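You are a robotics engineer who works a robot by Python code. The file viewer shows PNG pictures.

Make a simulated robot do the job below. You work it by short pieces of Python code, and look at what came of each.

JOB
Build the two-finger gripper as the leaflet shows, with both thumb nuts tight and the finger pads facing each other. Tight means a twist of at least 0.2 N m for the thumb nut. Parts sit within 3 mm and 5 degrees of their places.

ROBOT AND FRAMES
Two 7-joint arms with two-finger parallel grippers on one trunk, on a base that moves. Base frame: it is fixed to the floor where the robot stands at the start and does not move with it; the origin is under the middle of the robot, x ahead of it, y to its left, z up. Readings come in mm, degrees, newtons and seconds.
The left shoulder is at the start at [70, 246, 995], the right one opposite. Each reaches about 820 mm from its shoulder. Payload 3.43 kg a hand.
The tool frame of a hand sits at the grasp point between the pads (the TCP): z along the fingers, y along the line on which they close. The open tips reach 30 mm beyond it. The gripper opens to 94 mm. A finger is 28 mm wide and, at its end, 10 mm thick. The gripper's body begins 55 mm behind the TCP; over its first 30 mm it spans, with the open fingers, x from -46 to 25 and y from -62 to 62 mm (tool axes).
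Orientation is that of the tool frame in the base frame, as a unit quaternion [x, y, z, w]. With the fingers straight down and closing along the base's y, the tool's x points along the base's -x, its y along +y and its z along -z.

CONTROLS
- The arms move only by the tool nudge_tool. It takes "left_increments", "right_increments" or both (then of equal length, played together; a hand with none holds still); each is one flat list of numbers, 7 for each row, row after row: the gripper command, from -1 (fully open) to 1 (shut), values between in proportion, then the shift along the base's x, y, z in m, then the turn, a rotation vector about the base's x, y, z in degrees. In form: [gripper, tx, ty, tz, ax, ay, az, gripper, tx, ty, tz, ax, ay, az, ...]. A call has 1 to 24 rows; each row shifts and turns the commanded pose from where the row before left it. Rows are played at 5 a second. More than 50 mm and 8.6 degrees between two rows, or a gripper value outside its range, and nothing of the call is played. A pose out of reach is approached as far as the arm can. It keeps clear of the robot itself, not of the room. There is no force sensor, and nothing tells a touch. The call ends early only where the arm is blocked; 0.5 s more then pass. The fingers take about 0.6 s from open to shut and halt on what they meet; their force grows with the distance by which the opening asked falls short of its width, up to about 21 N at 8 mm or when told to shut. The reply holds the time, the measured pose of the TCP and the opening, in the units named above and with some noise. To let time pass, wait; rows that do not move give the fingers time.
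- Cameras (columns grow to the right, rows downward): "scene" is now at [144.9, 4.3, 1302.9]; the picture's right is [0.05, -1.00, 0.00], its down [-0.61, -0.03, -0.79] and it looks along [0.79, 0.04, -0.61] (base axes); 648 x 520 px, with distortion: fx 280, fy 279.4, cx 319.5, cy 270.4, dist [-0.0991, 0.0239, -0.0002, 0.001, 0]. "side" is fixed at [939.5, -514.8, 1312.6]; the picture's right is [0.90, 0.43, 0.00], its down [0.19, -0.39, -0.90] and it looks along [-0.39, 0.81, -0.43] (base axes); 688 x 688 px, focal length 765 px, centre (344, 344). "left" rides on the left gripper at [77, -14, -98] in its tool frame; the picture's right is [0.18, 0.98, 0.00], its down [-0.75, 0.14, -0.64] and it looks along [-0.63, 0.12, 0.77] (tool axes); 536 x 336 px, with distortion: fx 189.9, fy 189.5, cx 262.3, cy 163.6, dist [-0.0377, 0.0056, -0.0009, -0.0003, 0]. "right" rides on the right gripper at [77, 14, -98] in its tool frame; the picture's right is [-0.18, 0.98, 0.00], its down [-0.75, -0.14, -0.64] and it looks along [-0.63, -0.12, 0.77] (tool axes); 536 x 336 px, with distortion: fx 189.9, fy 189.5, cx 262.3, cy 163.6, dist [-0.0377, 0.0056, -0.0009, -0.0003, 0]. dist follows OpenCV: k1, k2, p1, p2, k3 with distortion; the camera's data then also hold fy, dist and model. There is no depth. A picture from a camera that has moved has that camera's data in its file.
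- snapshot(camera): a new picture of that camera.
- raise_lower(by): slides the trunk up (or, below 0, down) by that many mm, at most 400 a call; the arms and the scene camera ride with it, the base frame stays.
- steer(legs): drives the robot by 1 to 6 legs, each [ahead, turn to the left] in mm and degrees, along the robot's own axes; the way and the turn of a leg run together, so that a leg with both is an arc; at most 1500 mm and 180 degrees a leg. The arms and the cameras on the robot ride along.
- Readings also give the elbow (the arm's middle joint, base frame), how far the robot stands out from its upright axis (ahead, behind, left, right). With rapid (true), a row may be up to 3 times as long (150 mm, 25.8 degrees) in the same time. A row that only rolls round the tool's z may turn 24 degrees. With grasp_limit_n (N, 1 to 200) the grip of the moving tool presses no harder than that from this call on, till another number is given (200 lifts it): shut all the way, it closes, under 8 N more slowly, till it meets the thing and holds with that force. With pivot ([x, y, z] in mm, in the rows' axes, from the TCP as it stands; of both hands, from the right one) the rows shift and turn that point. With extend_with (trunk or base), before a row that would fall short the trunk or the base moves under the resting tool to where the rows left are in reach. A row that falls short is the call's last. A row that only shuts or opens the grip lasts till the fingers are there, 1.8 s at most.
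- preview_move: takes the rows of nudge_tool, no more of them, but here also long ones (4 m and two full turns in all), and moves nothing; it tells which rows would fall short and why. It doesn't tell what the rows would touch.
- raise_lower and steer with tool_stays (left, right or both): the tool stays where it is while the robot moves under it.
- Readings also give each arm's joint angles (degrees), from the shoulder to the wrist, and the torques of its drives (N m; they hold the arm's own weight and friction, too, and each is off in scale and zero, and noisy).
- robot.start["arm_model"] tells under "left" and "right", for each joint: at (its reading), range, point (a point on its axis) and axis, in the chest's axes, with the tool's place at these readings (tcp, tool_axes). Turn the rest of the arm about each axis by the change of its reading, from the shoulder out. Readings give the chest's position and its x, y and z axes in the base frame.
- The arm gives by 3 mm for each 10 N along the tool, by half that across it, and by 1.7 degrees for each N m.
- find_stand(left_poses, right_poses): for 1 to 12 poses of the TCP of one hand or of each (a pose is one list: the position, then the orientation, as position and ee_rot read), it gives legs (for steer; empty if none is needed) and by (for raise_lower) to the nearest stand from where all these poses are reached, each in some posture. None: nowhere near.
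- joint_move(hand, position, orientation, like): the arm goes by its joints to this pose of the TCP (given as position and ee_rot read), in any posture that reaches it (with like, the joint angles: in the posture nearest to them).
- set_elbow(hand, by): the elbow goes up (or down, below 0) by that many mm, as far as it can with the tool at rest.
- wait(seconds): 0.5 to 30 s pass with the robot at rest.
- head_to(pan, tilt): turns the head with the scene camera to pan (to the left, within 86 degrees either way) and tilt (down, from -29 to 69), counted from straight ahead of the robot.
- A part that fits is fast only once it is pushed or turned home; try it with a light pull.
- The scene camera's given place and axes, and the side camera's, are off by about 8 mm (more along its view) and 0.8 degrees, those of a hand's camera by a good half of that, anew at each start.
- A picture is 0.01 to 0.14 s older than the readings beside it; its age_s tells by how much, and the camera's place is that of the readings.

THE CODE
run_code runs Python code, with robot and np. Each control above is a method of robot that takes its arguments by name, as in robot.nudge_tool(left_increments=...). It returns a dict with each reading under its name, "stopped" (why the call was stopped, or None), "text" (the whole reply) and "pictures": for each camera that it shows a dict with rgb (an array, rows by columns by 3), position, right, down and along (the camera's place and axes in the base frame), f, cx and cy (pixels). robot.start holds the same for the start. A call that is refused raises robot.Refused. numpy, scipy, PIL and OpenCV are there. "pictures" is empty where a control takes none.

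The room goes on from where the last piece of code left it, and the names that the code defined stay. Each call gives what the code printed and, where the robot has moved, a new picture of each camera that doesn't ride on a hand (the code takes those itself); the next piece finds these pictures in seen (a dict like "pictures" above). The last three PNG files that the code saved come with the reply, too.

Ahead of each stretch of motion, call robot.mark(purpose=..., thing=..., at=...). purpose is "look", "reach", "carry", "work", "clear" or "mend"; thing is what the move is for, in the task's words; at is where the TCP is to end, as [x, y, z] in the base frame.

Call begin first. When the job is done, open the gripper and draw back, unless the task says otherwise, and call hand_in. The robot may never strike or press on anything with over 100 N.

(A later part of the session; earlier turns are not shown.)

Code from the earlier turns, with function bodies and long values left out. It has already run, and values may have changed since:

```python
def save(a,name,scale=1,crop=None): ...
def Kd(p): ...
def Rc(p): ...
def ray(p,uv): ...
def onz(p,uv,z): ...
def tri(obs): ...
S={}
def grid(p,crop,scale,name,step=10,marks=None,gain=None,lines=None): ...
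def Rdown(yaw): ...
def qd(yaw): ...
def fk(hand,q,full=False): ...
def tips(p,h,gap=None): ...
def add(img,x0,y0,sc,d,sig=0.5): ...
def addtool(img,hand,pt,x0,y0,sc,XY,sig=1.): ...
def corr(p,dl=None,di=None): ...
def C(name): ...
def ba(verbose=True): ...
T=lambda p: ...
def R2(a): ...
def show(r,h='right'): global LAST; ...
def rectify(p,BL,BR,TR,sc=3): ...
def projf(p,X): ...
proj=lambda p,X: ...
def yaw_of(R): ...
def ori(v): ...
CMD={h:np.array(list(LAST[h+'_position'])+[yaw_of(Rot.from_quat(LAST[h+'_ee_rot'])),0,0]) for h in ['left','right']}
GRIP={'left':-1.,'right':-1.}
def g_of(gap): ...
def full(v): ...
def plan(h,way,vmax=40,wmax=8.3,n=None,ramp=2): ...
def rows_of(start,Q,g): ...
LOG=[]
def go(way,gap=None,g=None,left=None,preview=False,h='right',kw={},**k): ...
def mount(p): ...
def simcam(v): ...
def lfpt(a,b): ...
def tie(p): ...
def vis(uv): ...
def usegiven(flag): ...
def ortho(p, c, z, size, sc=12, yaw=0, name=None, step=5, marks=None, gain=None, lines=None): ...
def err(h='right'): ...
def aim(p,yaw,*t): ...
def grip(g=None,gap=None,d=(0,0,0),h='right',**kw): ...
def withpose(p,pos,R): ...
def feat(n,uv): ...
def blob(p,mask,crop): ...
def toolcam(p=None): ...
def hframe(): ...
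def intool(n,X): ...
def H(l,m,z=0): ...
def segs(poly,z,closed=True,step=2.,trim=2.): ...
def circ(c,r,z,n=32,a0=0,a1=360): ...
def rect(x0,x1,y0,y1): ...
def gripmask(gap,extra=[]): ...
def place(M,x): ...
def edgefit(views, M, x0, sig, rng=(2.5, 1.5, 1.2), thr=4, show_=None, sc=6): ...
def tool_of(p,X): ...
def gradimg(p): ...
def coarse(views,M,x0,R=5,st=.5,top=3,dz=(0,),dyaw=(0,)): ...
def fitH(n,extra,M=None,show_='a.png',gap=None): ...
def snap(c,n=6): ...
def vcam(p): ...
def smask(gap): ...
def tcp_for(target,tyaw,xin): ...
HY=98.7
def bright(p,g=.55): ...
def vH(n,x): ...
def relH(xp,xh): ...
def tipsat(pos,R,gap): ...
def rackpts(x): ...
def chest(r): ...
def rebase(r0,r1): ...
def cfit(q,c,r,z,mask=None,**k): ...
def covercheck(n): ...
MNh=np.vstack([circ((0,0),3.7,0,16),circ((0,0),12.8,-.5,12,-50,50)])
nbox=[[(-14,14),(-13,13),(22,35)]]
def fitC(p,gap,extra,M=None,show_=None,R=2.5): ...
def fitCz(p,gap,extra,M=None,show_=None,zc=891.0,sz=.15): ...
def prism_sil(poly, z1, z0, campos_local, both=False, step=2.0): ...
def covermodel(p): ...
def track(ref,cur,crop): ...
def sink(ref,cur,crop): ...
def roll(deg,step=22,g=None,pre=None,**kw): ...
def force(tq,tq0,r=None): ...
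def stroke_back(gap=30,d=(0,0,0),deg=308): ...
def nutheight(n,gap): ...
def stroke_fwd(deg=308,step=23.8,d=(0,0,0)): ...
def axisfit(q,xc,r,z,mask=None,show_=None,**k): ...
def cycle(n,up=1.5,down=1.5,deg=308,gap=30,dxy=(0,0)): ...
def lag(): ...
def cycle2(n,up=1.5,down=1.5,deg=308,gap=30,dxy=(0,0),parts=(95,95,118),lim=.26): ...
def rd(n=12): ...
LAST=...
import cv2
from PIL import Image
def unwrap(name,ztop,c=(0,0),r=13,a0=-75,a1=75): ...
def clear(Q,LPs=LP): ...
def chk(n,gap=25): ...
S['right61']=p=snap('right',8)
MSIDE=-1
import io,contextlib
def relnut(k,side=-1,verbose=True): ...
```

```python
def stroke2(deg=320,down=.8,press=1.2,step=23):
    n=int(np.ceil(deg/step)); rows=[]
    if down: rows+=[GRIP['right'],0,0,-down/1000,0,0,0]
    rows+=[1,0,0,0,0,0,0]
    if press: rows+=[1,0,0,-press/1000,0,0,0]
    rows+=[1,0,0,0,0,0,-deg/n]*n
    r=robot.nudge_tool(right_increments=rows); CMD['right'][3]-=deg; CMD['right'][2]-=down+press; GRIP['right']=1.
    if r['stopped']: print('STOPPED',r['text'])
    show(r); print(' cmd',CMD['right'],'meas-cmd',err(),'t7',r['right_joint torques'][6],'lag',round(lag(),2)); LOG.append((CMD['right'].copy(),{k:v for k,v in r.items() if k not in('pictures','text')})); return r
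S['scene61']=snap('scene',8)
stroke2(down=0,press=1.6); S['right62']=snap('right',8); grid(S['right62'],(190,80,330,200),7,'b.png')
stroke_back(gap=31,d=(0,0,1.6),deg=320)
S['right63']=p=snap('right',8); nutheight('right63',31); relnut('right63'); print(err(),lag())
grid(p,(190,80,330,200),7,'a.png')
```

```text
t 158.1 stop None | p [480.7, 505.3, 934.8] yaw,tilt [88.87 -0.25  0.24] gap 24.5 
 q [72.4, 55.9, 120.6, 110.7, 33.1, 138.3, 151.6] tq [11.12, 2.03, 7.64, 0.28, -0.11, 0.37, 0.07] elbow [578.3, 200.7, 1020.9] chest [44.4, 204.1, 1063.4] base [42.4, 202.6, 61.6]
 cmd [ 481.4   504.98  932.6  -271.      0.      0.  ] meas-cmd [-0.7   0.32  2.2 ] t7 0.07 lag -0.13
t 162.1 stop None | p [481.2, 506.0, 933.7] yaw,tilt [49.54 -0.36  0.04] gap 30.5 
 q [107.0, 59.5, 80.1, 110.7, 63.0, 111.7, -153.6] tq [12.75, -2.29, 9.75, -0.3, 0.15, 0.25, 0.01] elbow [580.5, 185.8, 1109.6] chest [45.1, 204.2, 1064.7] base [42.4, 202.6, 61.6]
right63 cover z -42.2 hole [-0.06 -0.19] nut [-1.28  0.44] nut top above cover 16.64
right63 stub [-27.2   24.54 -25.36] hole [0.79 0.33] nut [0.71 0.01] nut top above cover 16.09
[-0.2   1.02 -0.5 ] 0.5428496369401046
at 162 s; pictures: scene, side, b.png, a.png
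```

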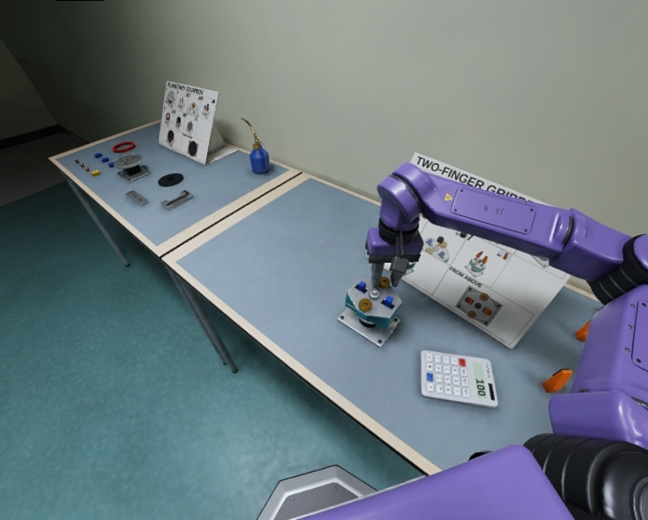

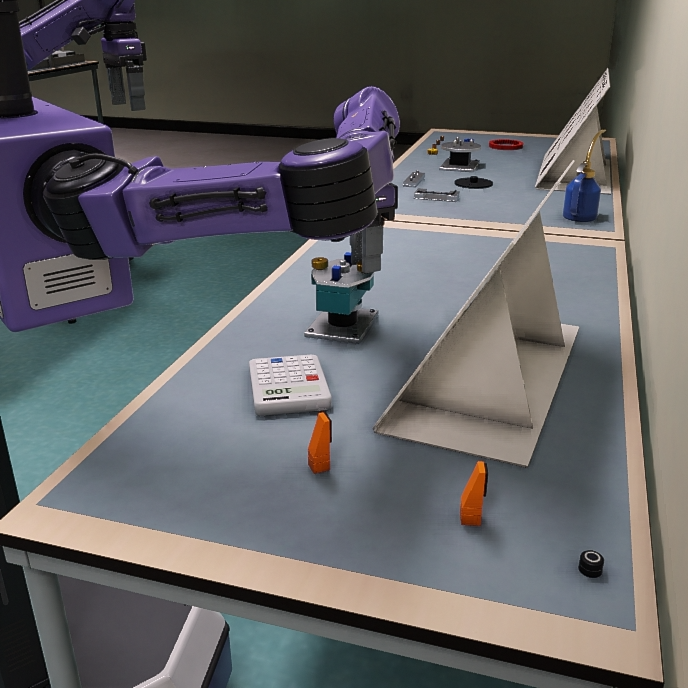

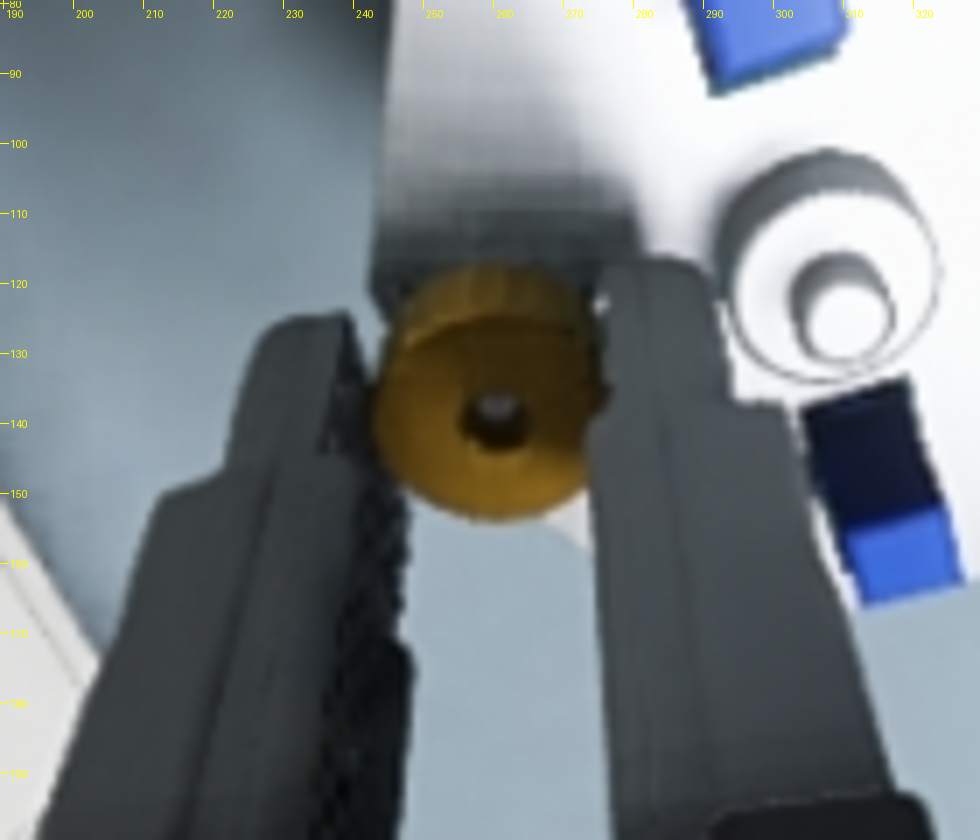

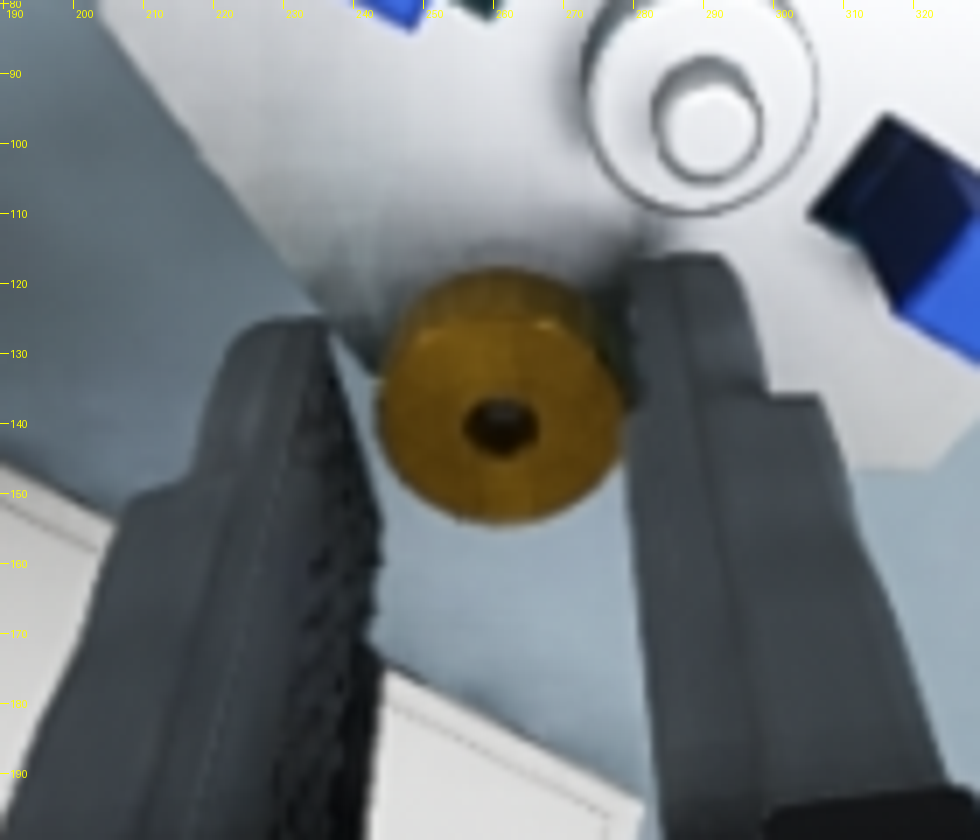

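```python
stroke2(deg=326,down=0,press=1.8,step=23.5)
stroke_back(gap=31,d=(0,0,1.8),deg=331)
S['right64']=p=snap('right',8); nutheight('right64',31); relnut('right64'); print(err(),lag())
grid(p,(190,80,330,200),7,'b.png')
stroke2(deg=331,down=.7,press=1.3,step=23.8)
stroke_back(gap=31,d=(0,0,2.0),deg=331)
S['right65']=p=snap('right',8); nutheight('right65',31); relnut('right65'); print(err(),lag())
grid(p,(190,80,330,200),7,'a.png')
```

```text
t 166.3 stop None | p [480.6, 505.2, 933.7] yaw,tilt [83.03 -0.3  -0.34] gap 24.4 
 q [70.6, 55.5, 122.1, 110.7, 31.0, 140.0, 156.2] tq [12.67, 1.95, 8.95, 0.35, -0.72, -0.75, 0.14] elbow [578.0, 202.1, 1022.1] chest [44.5, 203.2, 1064.9] base [42.3, 202.6, 61.6]
 cmd [ 481.4   504.98  932.4  -277.      0.      0.  ] meas-cmd [-0.8   0.22  1.3 ] t7 0.14 lag 0.03
t 170.3 stop None | p [479.5, 506.9, 933.2] yaw,tilt [54.26 -0.26  0.  ] gap 30.5 
 q [107.9, 59.3, 79.3, 110.5, 63.6, 111.5, -158.3] tq [11.78, -3.42, 9.71, -0.87, 0.04, 0.14, -0.03] elbow [578.6, 184.1, 1111.5] chest [44.9, 204.9, 1063.0] base [42.4, 202.6, 61.6]
right64 cover z -42.47 hole [ 0.32 -0.38] nut [1.41 0.19] nut top above cover 20.4
right64 stub [-25.16  26.61 -25.26] hole [0.64 0.09] nut [0.7  0.34] nut top above cover 20.26
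[-1.9   1.92 -1.  ] 0.25780549669718766
t 174.3 stop None | p [478.6, 504.6, 934.6] yaw,tilt [82.94 -0.08 -0.09] gap 24.5 
 q [71.1, 55.8, 121.3, 110.7, 32.3, 138.6, 157.2] tq [9.83, 1.7, 7.53, 0.18, -0.63, -0.56, 0.13] elbow [578.3, 202.0, 1021.8] chest [43.5, 202.9, 1067.2] base [42.3, 202.6, 61.6]
 cmd [ 481.4   504.98  932.2  -277.      0.      0.  ] meas-cmd [-2.8  -0.38  2.4 ] t7 0.13 lag -0.06
t 178.3 stop None | p [481.0, 506.0, 933.3] yaw,tilt [54.26 -0.31  0.16] gap 30.6 
 q [107.9, 59.4, 79.5, 110.6, 63.4, 111.6, -158.3] tq [11.64, -3.21, 9.74, -0.49, -0.05, 0.17, 0.12] elbow [579.9, 185.2, 1110.0] chest [44.8, 203.8, 1062.1] base [42.4, 202.6, 61.6]
right65 cover z -42.36 hole [-0.34  0.18] nut [0.9  0.52] nut top above cover 20.58
right65 stub [-25.44  27.14 -25.28] hole [0.36 0.62] nut [0.36 0.63] nut top above cover 20.0
[-0.4   1.02 -0.9 ] 0.25795064335824236
at 178 s; pictures: scene, side, b.png, a.png
```

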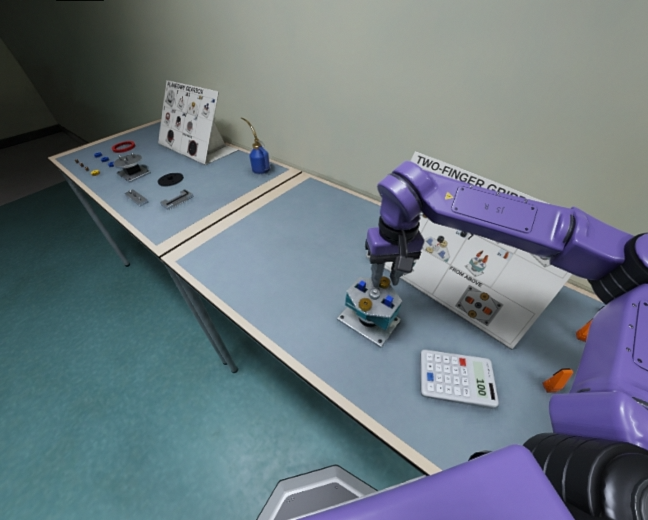

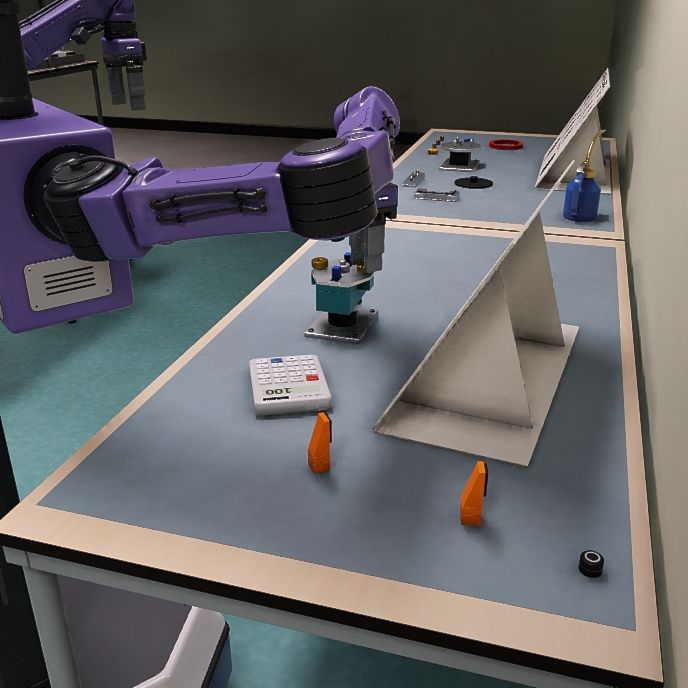

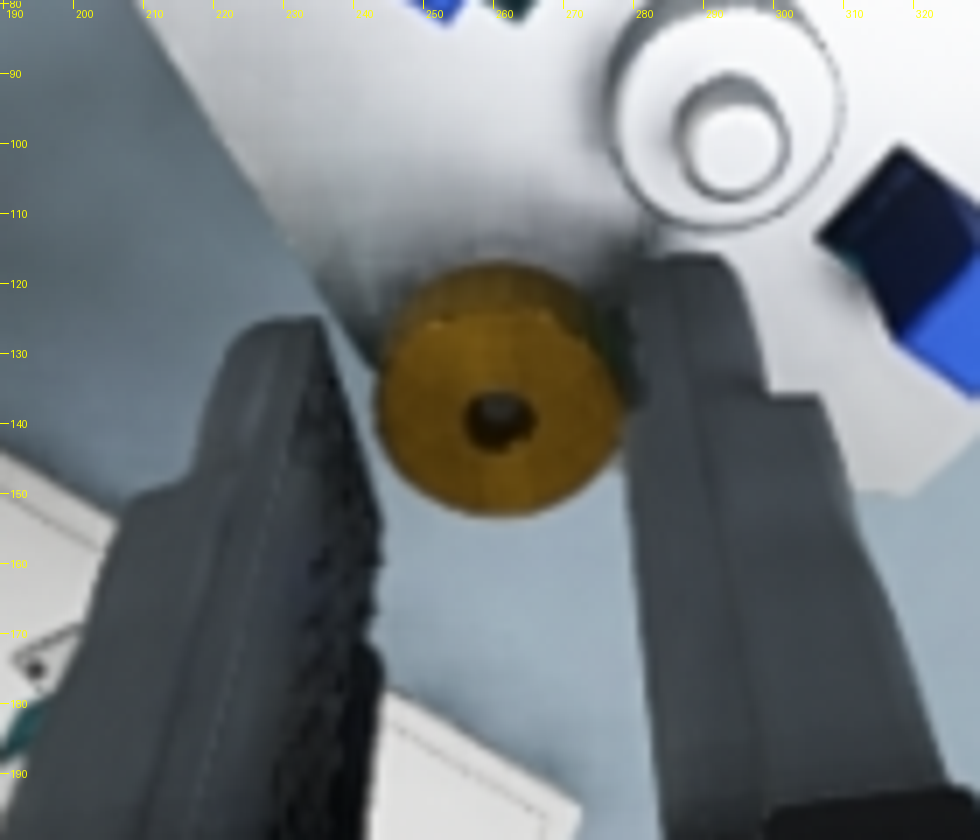

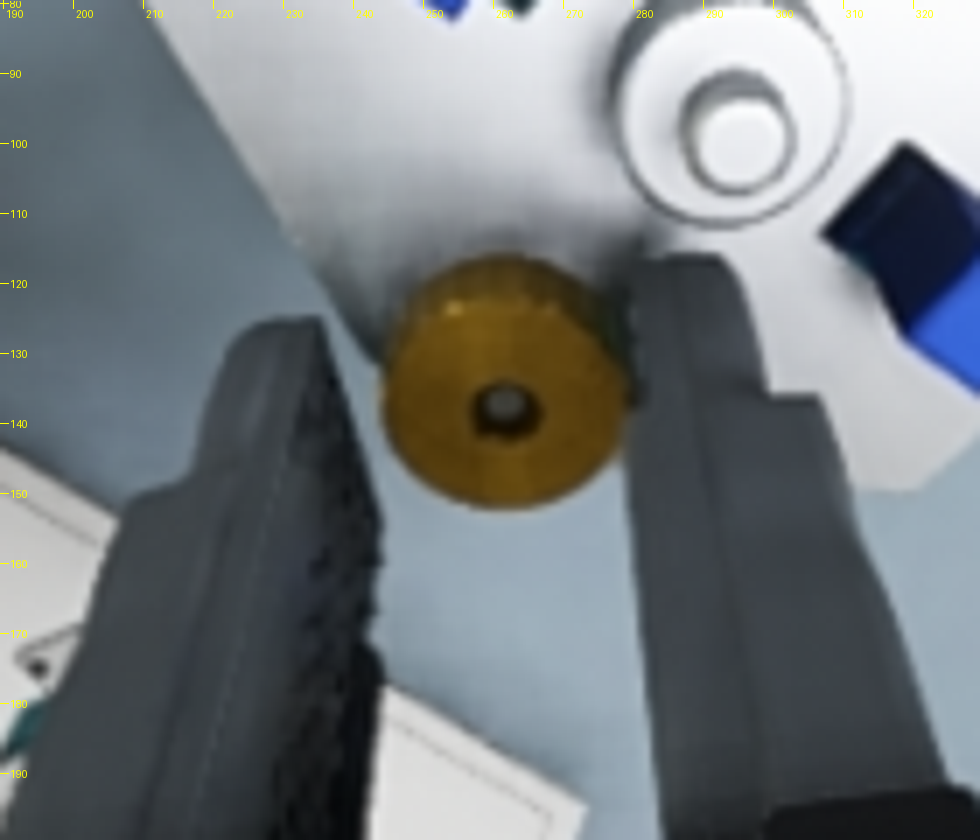

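```python
stroke2(deg=186,down=1.0,press=1.2,step=23.5)
S['right66']=p=snap('right',8); grid(p,(190,80,330,200),7,'b.png')
q=vcam(p); 
for z in (-26,-27.5): print(z,edgefit([(q,None)],MNh,[0,0,z,0],[2,2,.01,.01],rng=(2,1.5,1.2)))
```

```text
t 181.3 stop None | p [477.2, 503.9, 933.3] yaw,tilt [-131.95    0.57   -0.13] gap 24.7 
 q [89.6, 59.7, 100.2, 110.6, 51.3, 123.1, 22.3] tq [10.03, 0.49, 8.08, -0.91, -0.95, -1.05, 0.28] elbow [584.5, 189.2, 1064.2] chest [43.9, 202.7, 1064.1] base [42.3, 202.6, 61.7]
 cmd [ 481.4   504.98  932.   -132.      0.      0.  ] meas-cmd [-4.2  -1.08  1.3 ] t7 0.28 lag 0.05
  fit [ -1.63   0.16 -26.    -0.  ] +- [0.33 0.23 0.01 0.01] n 5 med res 0.13
-26 [ -1.63   0.16 -26.    -0.  ]
  fit [ -2.12  -0.17 -27.5    0.  ] +- [0.09 0.14 0.01 0.01] n 25 med res 0.08
-27.5 [ -2.12  -0.17 -27.5    0.  ]
at 181 s; pictures: scene, side, b.png
```

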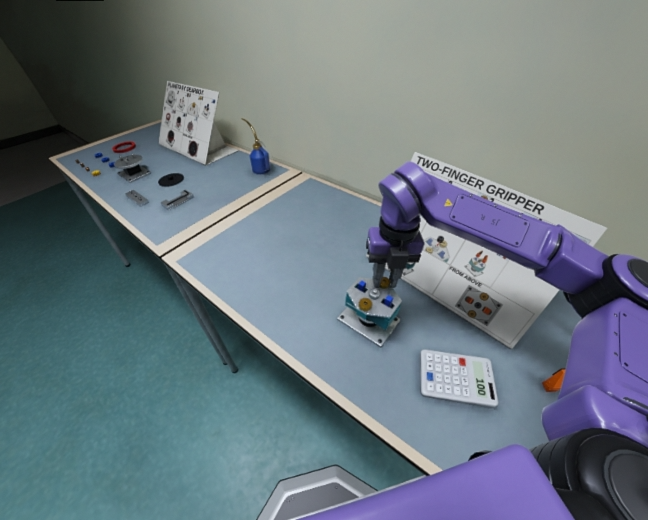

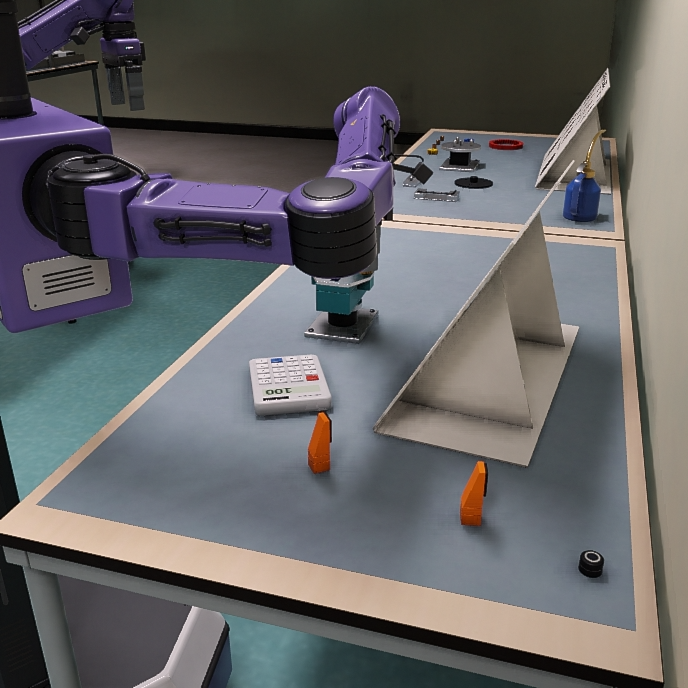

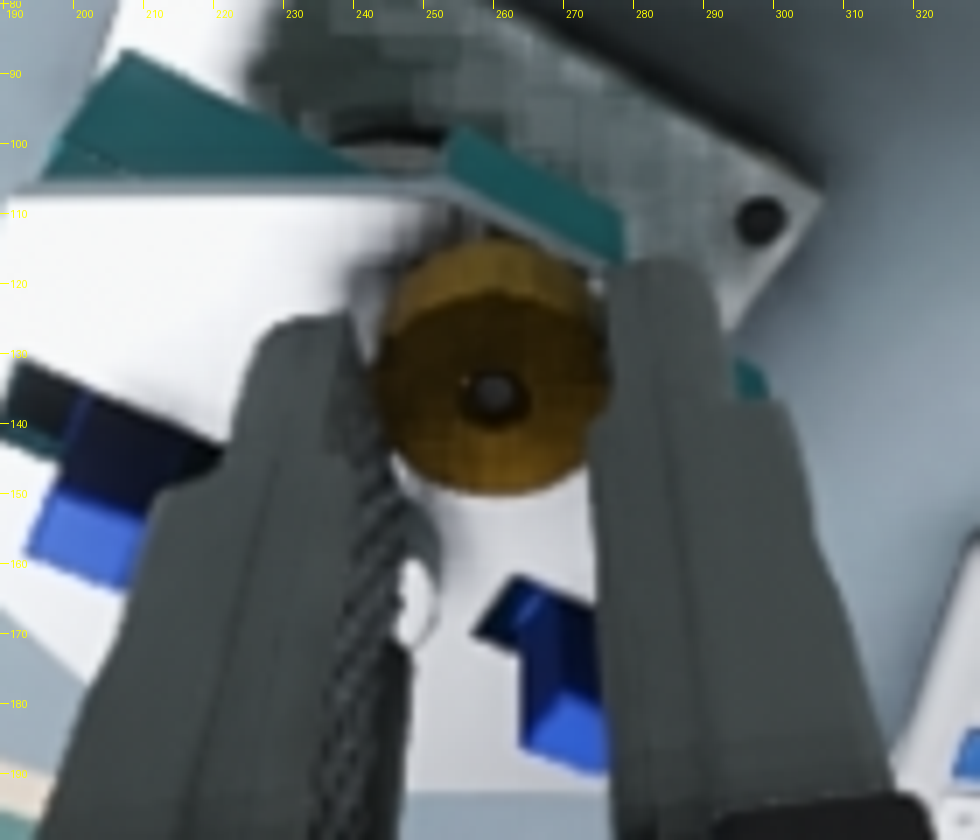

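```python
G=g_of(31)
rows=[G,0,0,0,0,0,0]+[G,0,0,-.003,0,0,-5]*2
r=robot.nudge_tool(right_increments=rows); CMD['right'][2]-=6; CMD['right'][3]-=10; GRIP['right']=G
show(r); print(CMD['right'],err(),'lag',lag()); LOG.append((CMD['right'].copy(),{k:v for k,v in r.items() if k not in('pictures','text')}))
S['right67']=p=snap('right',16); grid(p,(190,80,330,200),7,'a.png')
q=vcam(p); zt=905.7-p['right_p'][2]; print(zt,edgefit([(q,None)],MNh,[0,0,zt,0],[2,2,.01,.01],rng=(2,1.5,1.2)))
p1=S['right47']; zt=905.7-p1['right_p'][2]; print('nut1',zt,edgefit([(vcam(p1),None)],MNh,[0,0,zt,0],[2,2,.01,.01],rng=(2,1.5,1.2)))
```

```text
t 182.6 stop None | p [481.0, 506.6, 924.6] yaw,tilt [-142.08    0.22    0.29] gap 30.5 
 q [87.6, 59.8, 101.1, 111.0, 50.2, 122.0, 33.0] tq [12.01, -0.34, 10.15, 0.54, -0.03, 0.1, 0.12] elbow [583.5, 188.4, 1060.8] chest [44.3, 204.9, 1063.3] base [42.4, 202.6, 61.6]
[ 481.4   504.98  926.   -142.      0.      0.  ] [-0.4   1.62 -1.4 ] lag -0.07950833284007786
  fit [  2.07  -0.47 -19.78  -0.  ] +- [0.1  0.11 0.01 0.01] n 26 med res 0.18
-19.779999999999973 [  2.07  -0.47 -19.78  -0.  ]
  fit [  1.86  -0.36 -20.1   -0.  ] +- [0.1  0.1  0.01 0.01] n 28 med res 0.19
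nut1 -20.100000000000023 [  1.86  -0.36 -20.1   -0.  ]
at 183 s; pictures: scene, side, a.png
```

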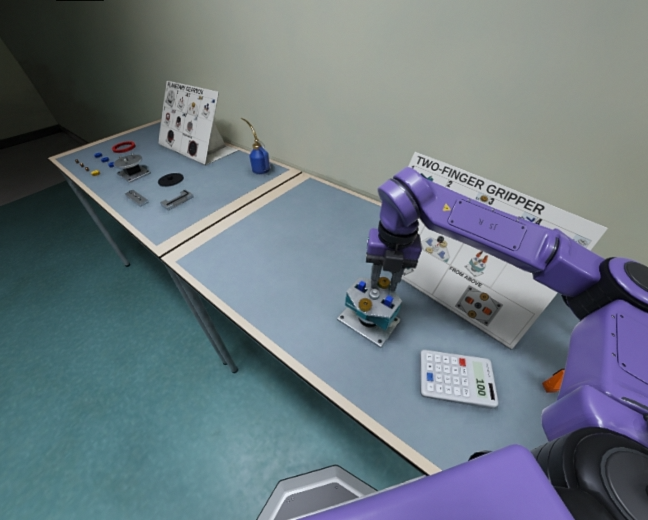

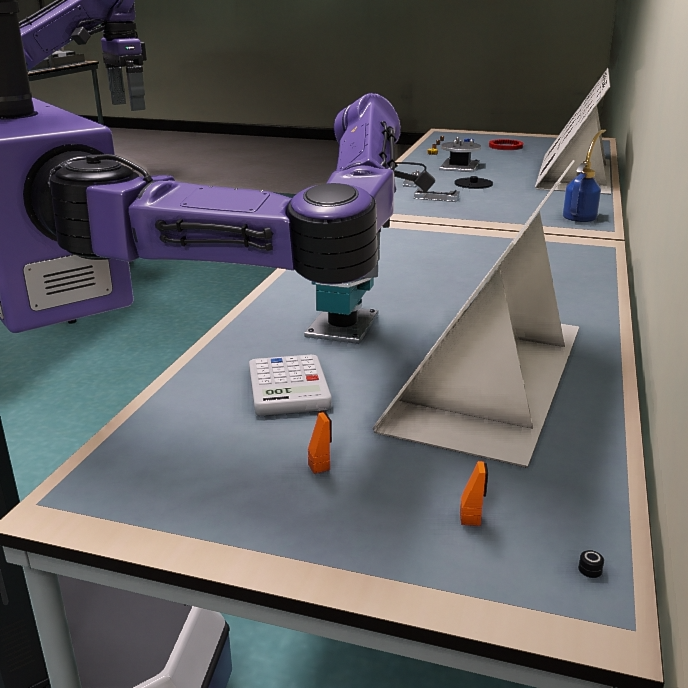

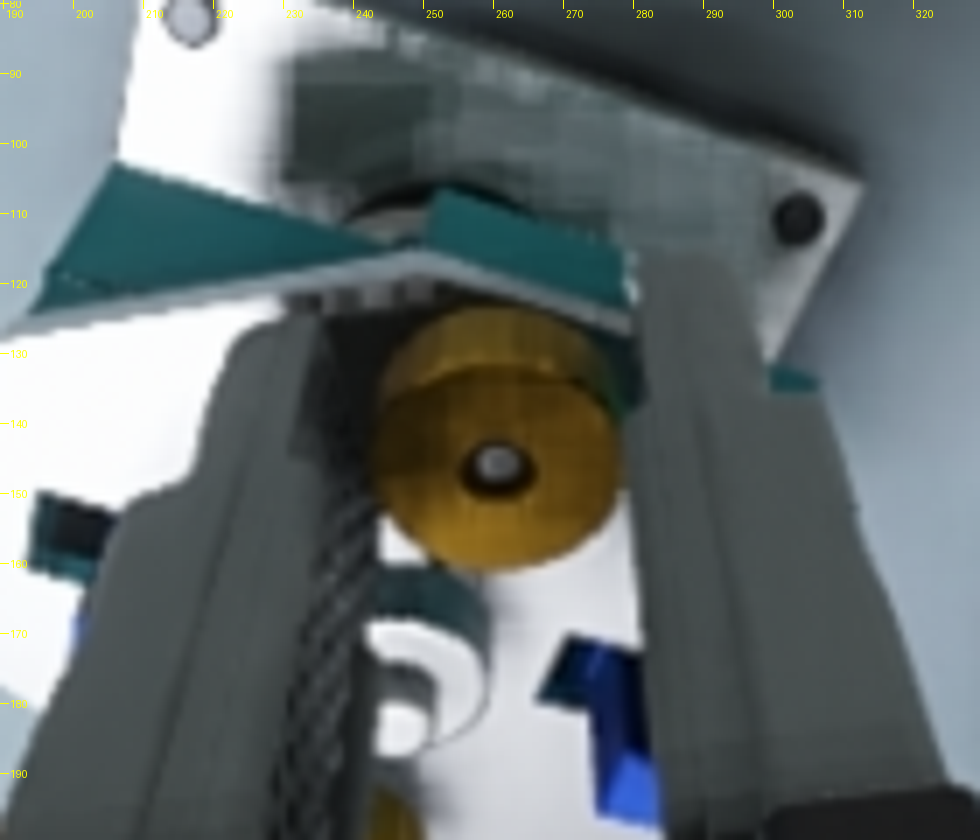

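```python
stroke2(deg=37,down=0,press=0,step=13); S['right68']=snap('right',24)
roll(-7,step=7); print('t7',LAST['right_joint torques'][6],'lag',lag()); S['right69']=snap('right',24)
ims=[]
for k in ['right68','right69']:
    q=vcam(S[k]); a=edgefit([(q,None)],MNh,[1.5,-.2,-19.8,0],[2,2,.01,.01],rng=(2,1.5,1.2))
    u=unwrap(k,-19,c=a[:2]); u=u/np.percentile(u[50:100,100:500,0],90)*150; ims.append(np.clip(u,0,255))
    L=u[...,0]+u[...,1]; hp=L-cv2.GaussianBlur(L,(0,0),sigmaX=25,sigmaY=.1); ims.append(np.repeat(np.clip(128+hp*6,0,255)[...,None],3,2))
Image.fromarray(np.vstack(ims).astype(np.uint8)).resize((1200,1016)).save('a.png')
grid(S['right69'],(190,80,330,200),7,'b.png')
```

```text
t 184.1 stop None | p [481.5, 506.4, 924.8] yaw,tilt [-178.51    0.12    0.34] gap 24.3 
 q [84.6, 59.5, 104.6, 111.1, 47.4, 124.4, 68.3] tq [11.8, 0.0, 10.3, 0.49, -0.04, -0.14, 0.39] elbow [582.9, 191.5, 1054.4] chest [44.4, 204.8, 1063.3] base [42.4, 202.6, 61.6]
 cmd [ 481.4   504.98  926.   -179.      0.      0.  ] meas-cmd [ 0.1   1.42 -1.2 ] t7 0.39 lag 0.49
t 184.7 stop None | p [481.4, 506.2, 924.8] yaw,tilt [174.5   -0.02   0.34] gap 24.4 
 q [84.0, 59.4, 105.3, 111.1, 46.8, 124.9, 74.9] tq [11.85, -0.07, 10.09, 0.9, -0.07, 0.12, 0.4] elbow [581.8, 188.9, 1052.5] chest [44.4, 204.8, 1063.3] base [42.4, 202.6, 61.6]
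 cmd [ 481.4   504.98  926.   -186.      0.      0.  ] meas-cmd [-0.    1.22 -1.2 ]
t7 0.4 lag 0.49837983169163635
  fit [  2.48  -0.38 -19.8    0.  ] +- [0.13 0.12 0.01 0.01] n 26 med res 0.26
  fit [  2.49  -0.4  -19.8    0.  ] +- [0.1  0.11 0.01 0.01] n 27 med res 0.21
at 185 s; pictures: scene, side, a.png, b.png
```

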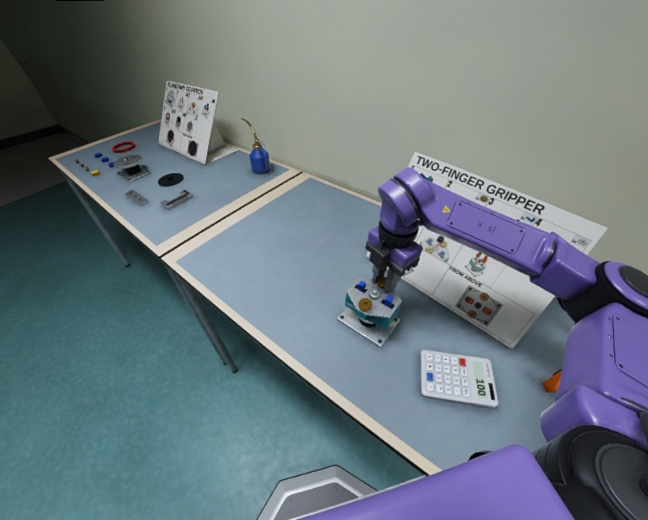

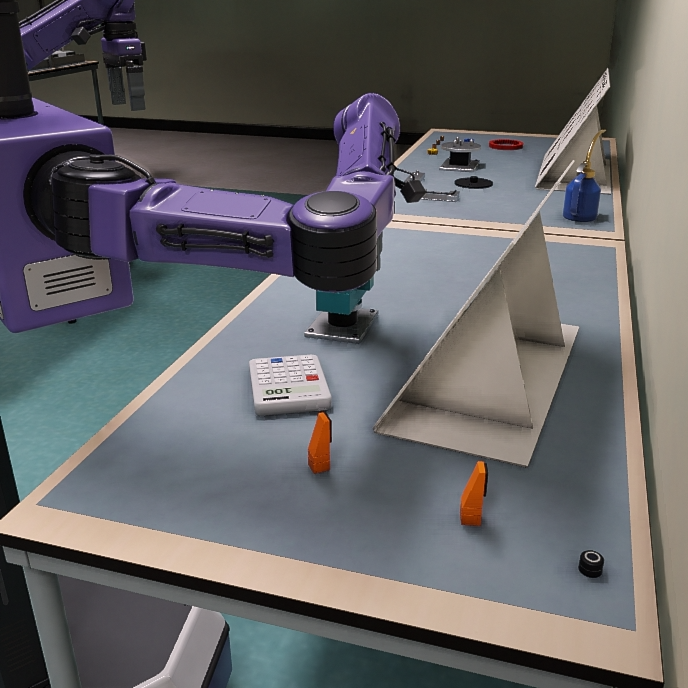

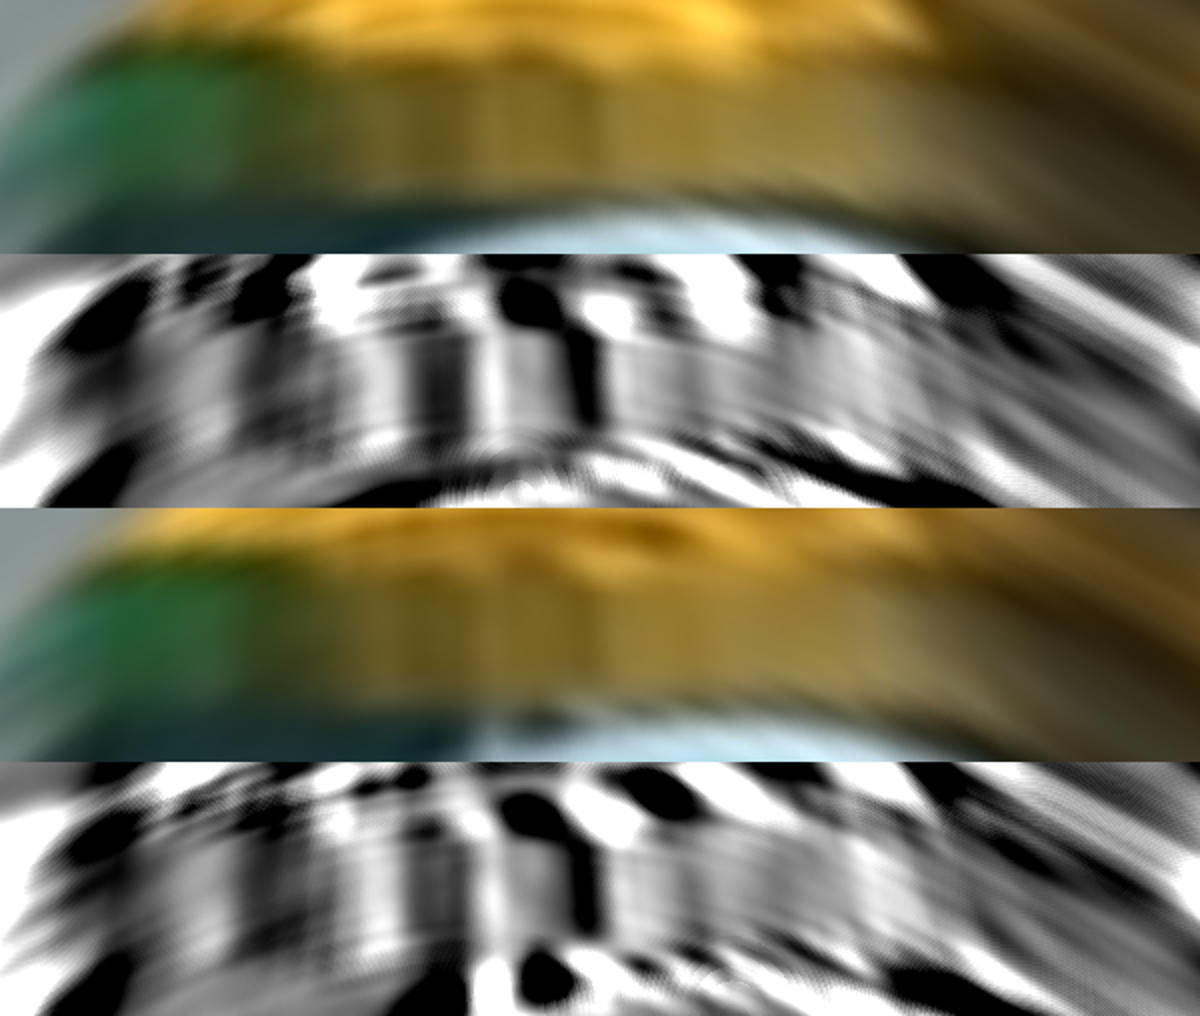

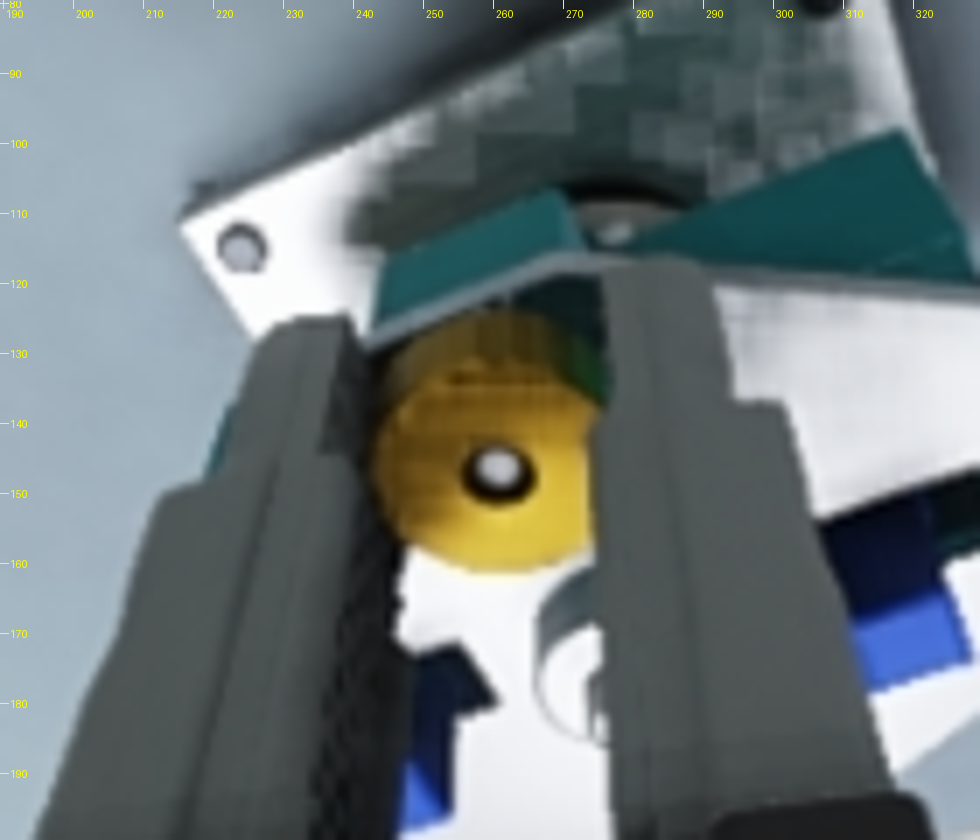

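```python
roll(-18,step=9); print('t7',LAST['right_joint torques'][6],'lag',lag()); S['right70']=snap('right',24)
ims=[]
for k in ['right69','right70']:
    q=vcam(S[k]); a=edgefit([(q,None)],MNh,[2,-.2,-19.8,0],[2,2,.01,.01],rng=(2,1.5,1.2))
    u=unwrap(k,-19,c=a[:2]); u=u/np.percentile(u[50:100,100:500,0],90)*150; ims.append(np.clip(u,0,255))
    L=u[...,0]+u[...,1]; hp=L-cv2.GaussianBlur(L,(0,0),sigmaX=25,sigmaY=.1); ims.append(np.repeat(np.clip(128+hp*6,0,255)[...,None],3,2))
Image.fromarray(np.vstack(ims).astype(np.uint8)).resize((1200,1016)).save('a.png')
if LAST['right_joint torques'][6]>.36:
    robot.mark(purpose='clear', thing='thumb nut 2', at=[481.4,505,960])
    grip(gap=31); print('t7',LAST['right_joint torques'][6],'lag',lag())
```

```text
t 185.5 stop None | p [481.2, 506.1, 924.8] yaw,tilt [156.57  -0.27   0.18] gap 24.4 
 q [80.9, 58.8, 108.9, 111.1, 43.8, 127.7, 91.2] tq [11.97, 0.06, 10.33, 0.51, -0.07, 0.21, 0.45] elbow [580.7, 192.1, 1044.2] chest [45.0, 204.0, 1063.7] base [42.4, 202.6, 61.6]
 cmd [ 481.4   504.98  926.   -204.      0.      0.  ] meas-cmd [-0.2   1.12 -1.2 ]
t7 0.45 lag 0.5705288547536611
  fit [  2.52  -0.38 -19.8   -0.  ] +- [0.1  0.11 0.01 0.01] n 27 med res 0.22
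  fit [  2.44  -0.36 -19.8   -0.  ] +- [0.1  0.12 0.01 0.01] n 27 med res 0.19
t 186.3 stop None | p [480.5, 505.0, 925.7] yaw,tilt [156.1    0.13   0.5 ] gap 30.4 
 q [80.7, 59.0, 109.4, 111.2, 44.1, 127.4, 91.8] tq [12.73, 0.37, 9.25, 0.35, -0.02, 0.15, 0.02] elbow [581.3, 192.9, 1047.0] chest [44.9, 204.2, 1063.7] base [42.4, 202.6, 61.6]
 cmd [ 481.4   504.98  926.   -204.      0.      0.  ] meas-cmd [-0.9   0.02 -0.3 ]
t7 0.02 lag 0.0998228935517318
at 186 s; pictures: scene, side, a.png
```

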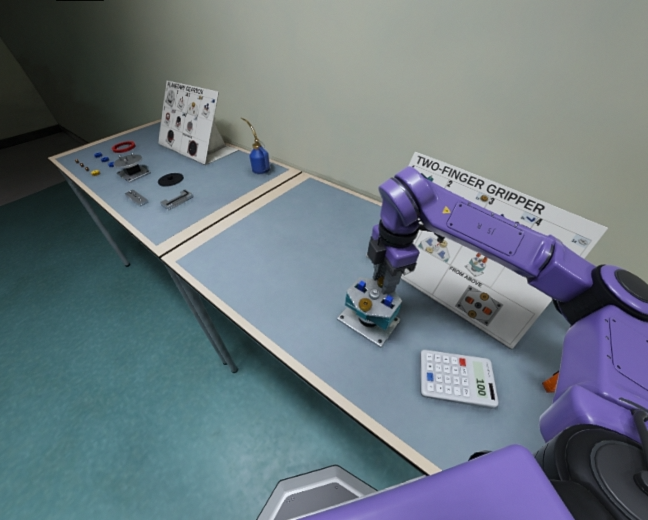

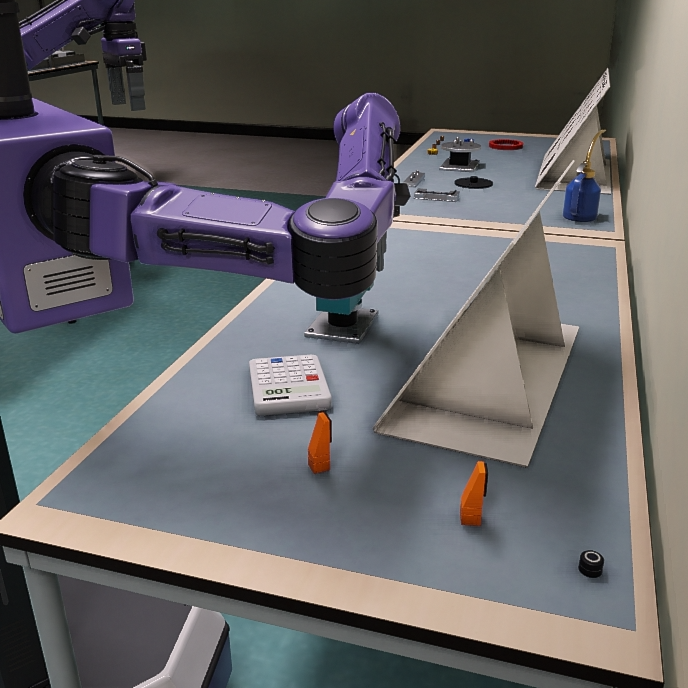

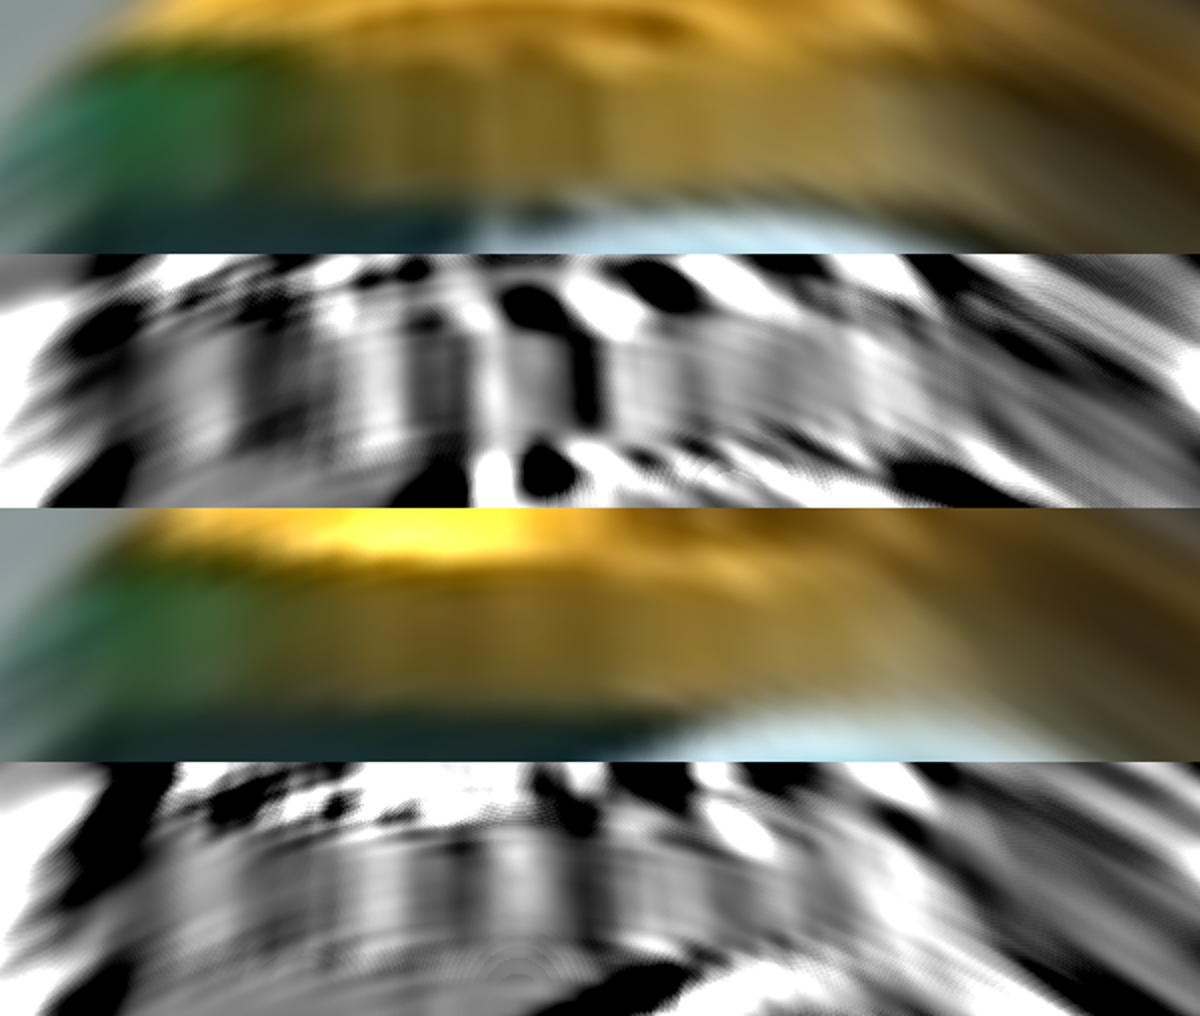

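```python
N1=np.array([408.2,493.8])
way=[(481.4,505,943,-202),(470,503.3,952,-192),(420,495.6,952,-152),(N1[0],N1[1],943,-143)]
robot.mark(purpose='reach', thing='thumb nut 1', at=[N1[0],N1[1],926])
go(way,gap=None,vmax=25)
S['right71']=p=snap('right',8); grid(p,(190,70,330,190),7,'a.png')
q=vcam(p); zt=905.7-p['right_p'][2]; print(zt,cfit(q,(1,0),12.9,zt),cfit(q,(1,0),3.5,zt))
relnut('right71',side=1)
```

```text
t 188.5 stop None | p [406.2, 494.4, 942.3] yaw,tilt [-142.91    0.07    0.22] gap 30.4 
 q [91.3, 55.1, 101.9, 119.1, 52.7, 125.5, 45.3] tq [11.4, -0.3, 9.39, 0.12, 0.1, -0.03, -0.04] elbow [578.2, 212.3, 1067.8] chest [44.6, 203.8, 1055.2] base [42.4, 202.6, 61.6]
 cmd [ 408.2  493.8  943.  -143.     0.     0. ] meas-cmd [-2.   0.6 -0.7]
  fit [  1.11  -0.18 -36.92  -0.  ] +- [0.12 0.11 0.01 0.01] n 20 med res 0.1
  fit [  1.6    0.11 -36.92   0.  ] +- [0.14 0.14 0.01 0.01] n 23 med res 0.28
-36.92000000000007 [  1.11  -0.18 -36.92] [  1.6    0.11 -36.92]
right71 stub [-32.32  18.04 -34.12] hole [0.13 0.25] nut [0.15 0.39] nut top above cover 29.62
at 188 s; pictures: scene, side, a.png
```

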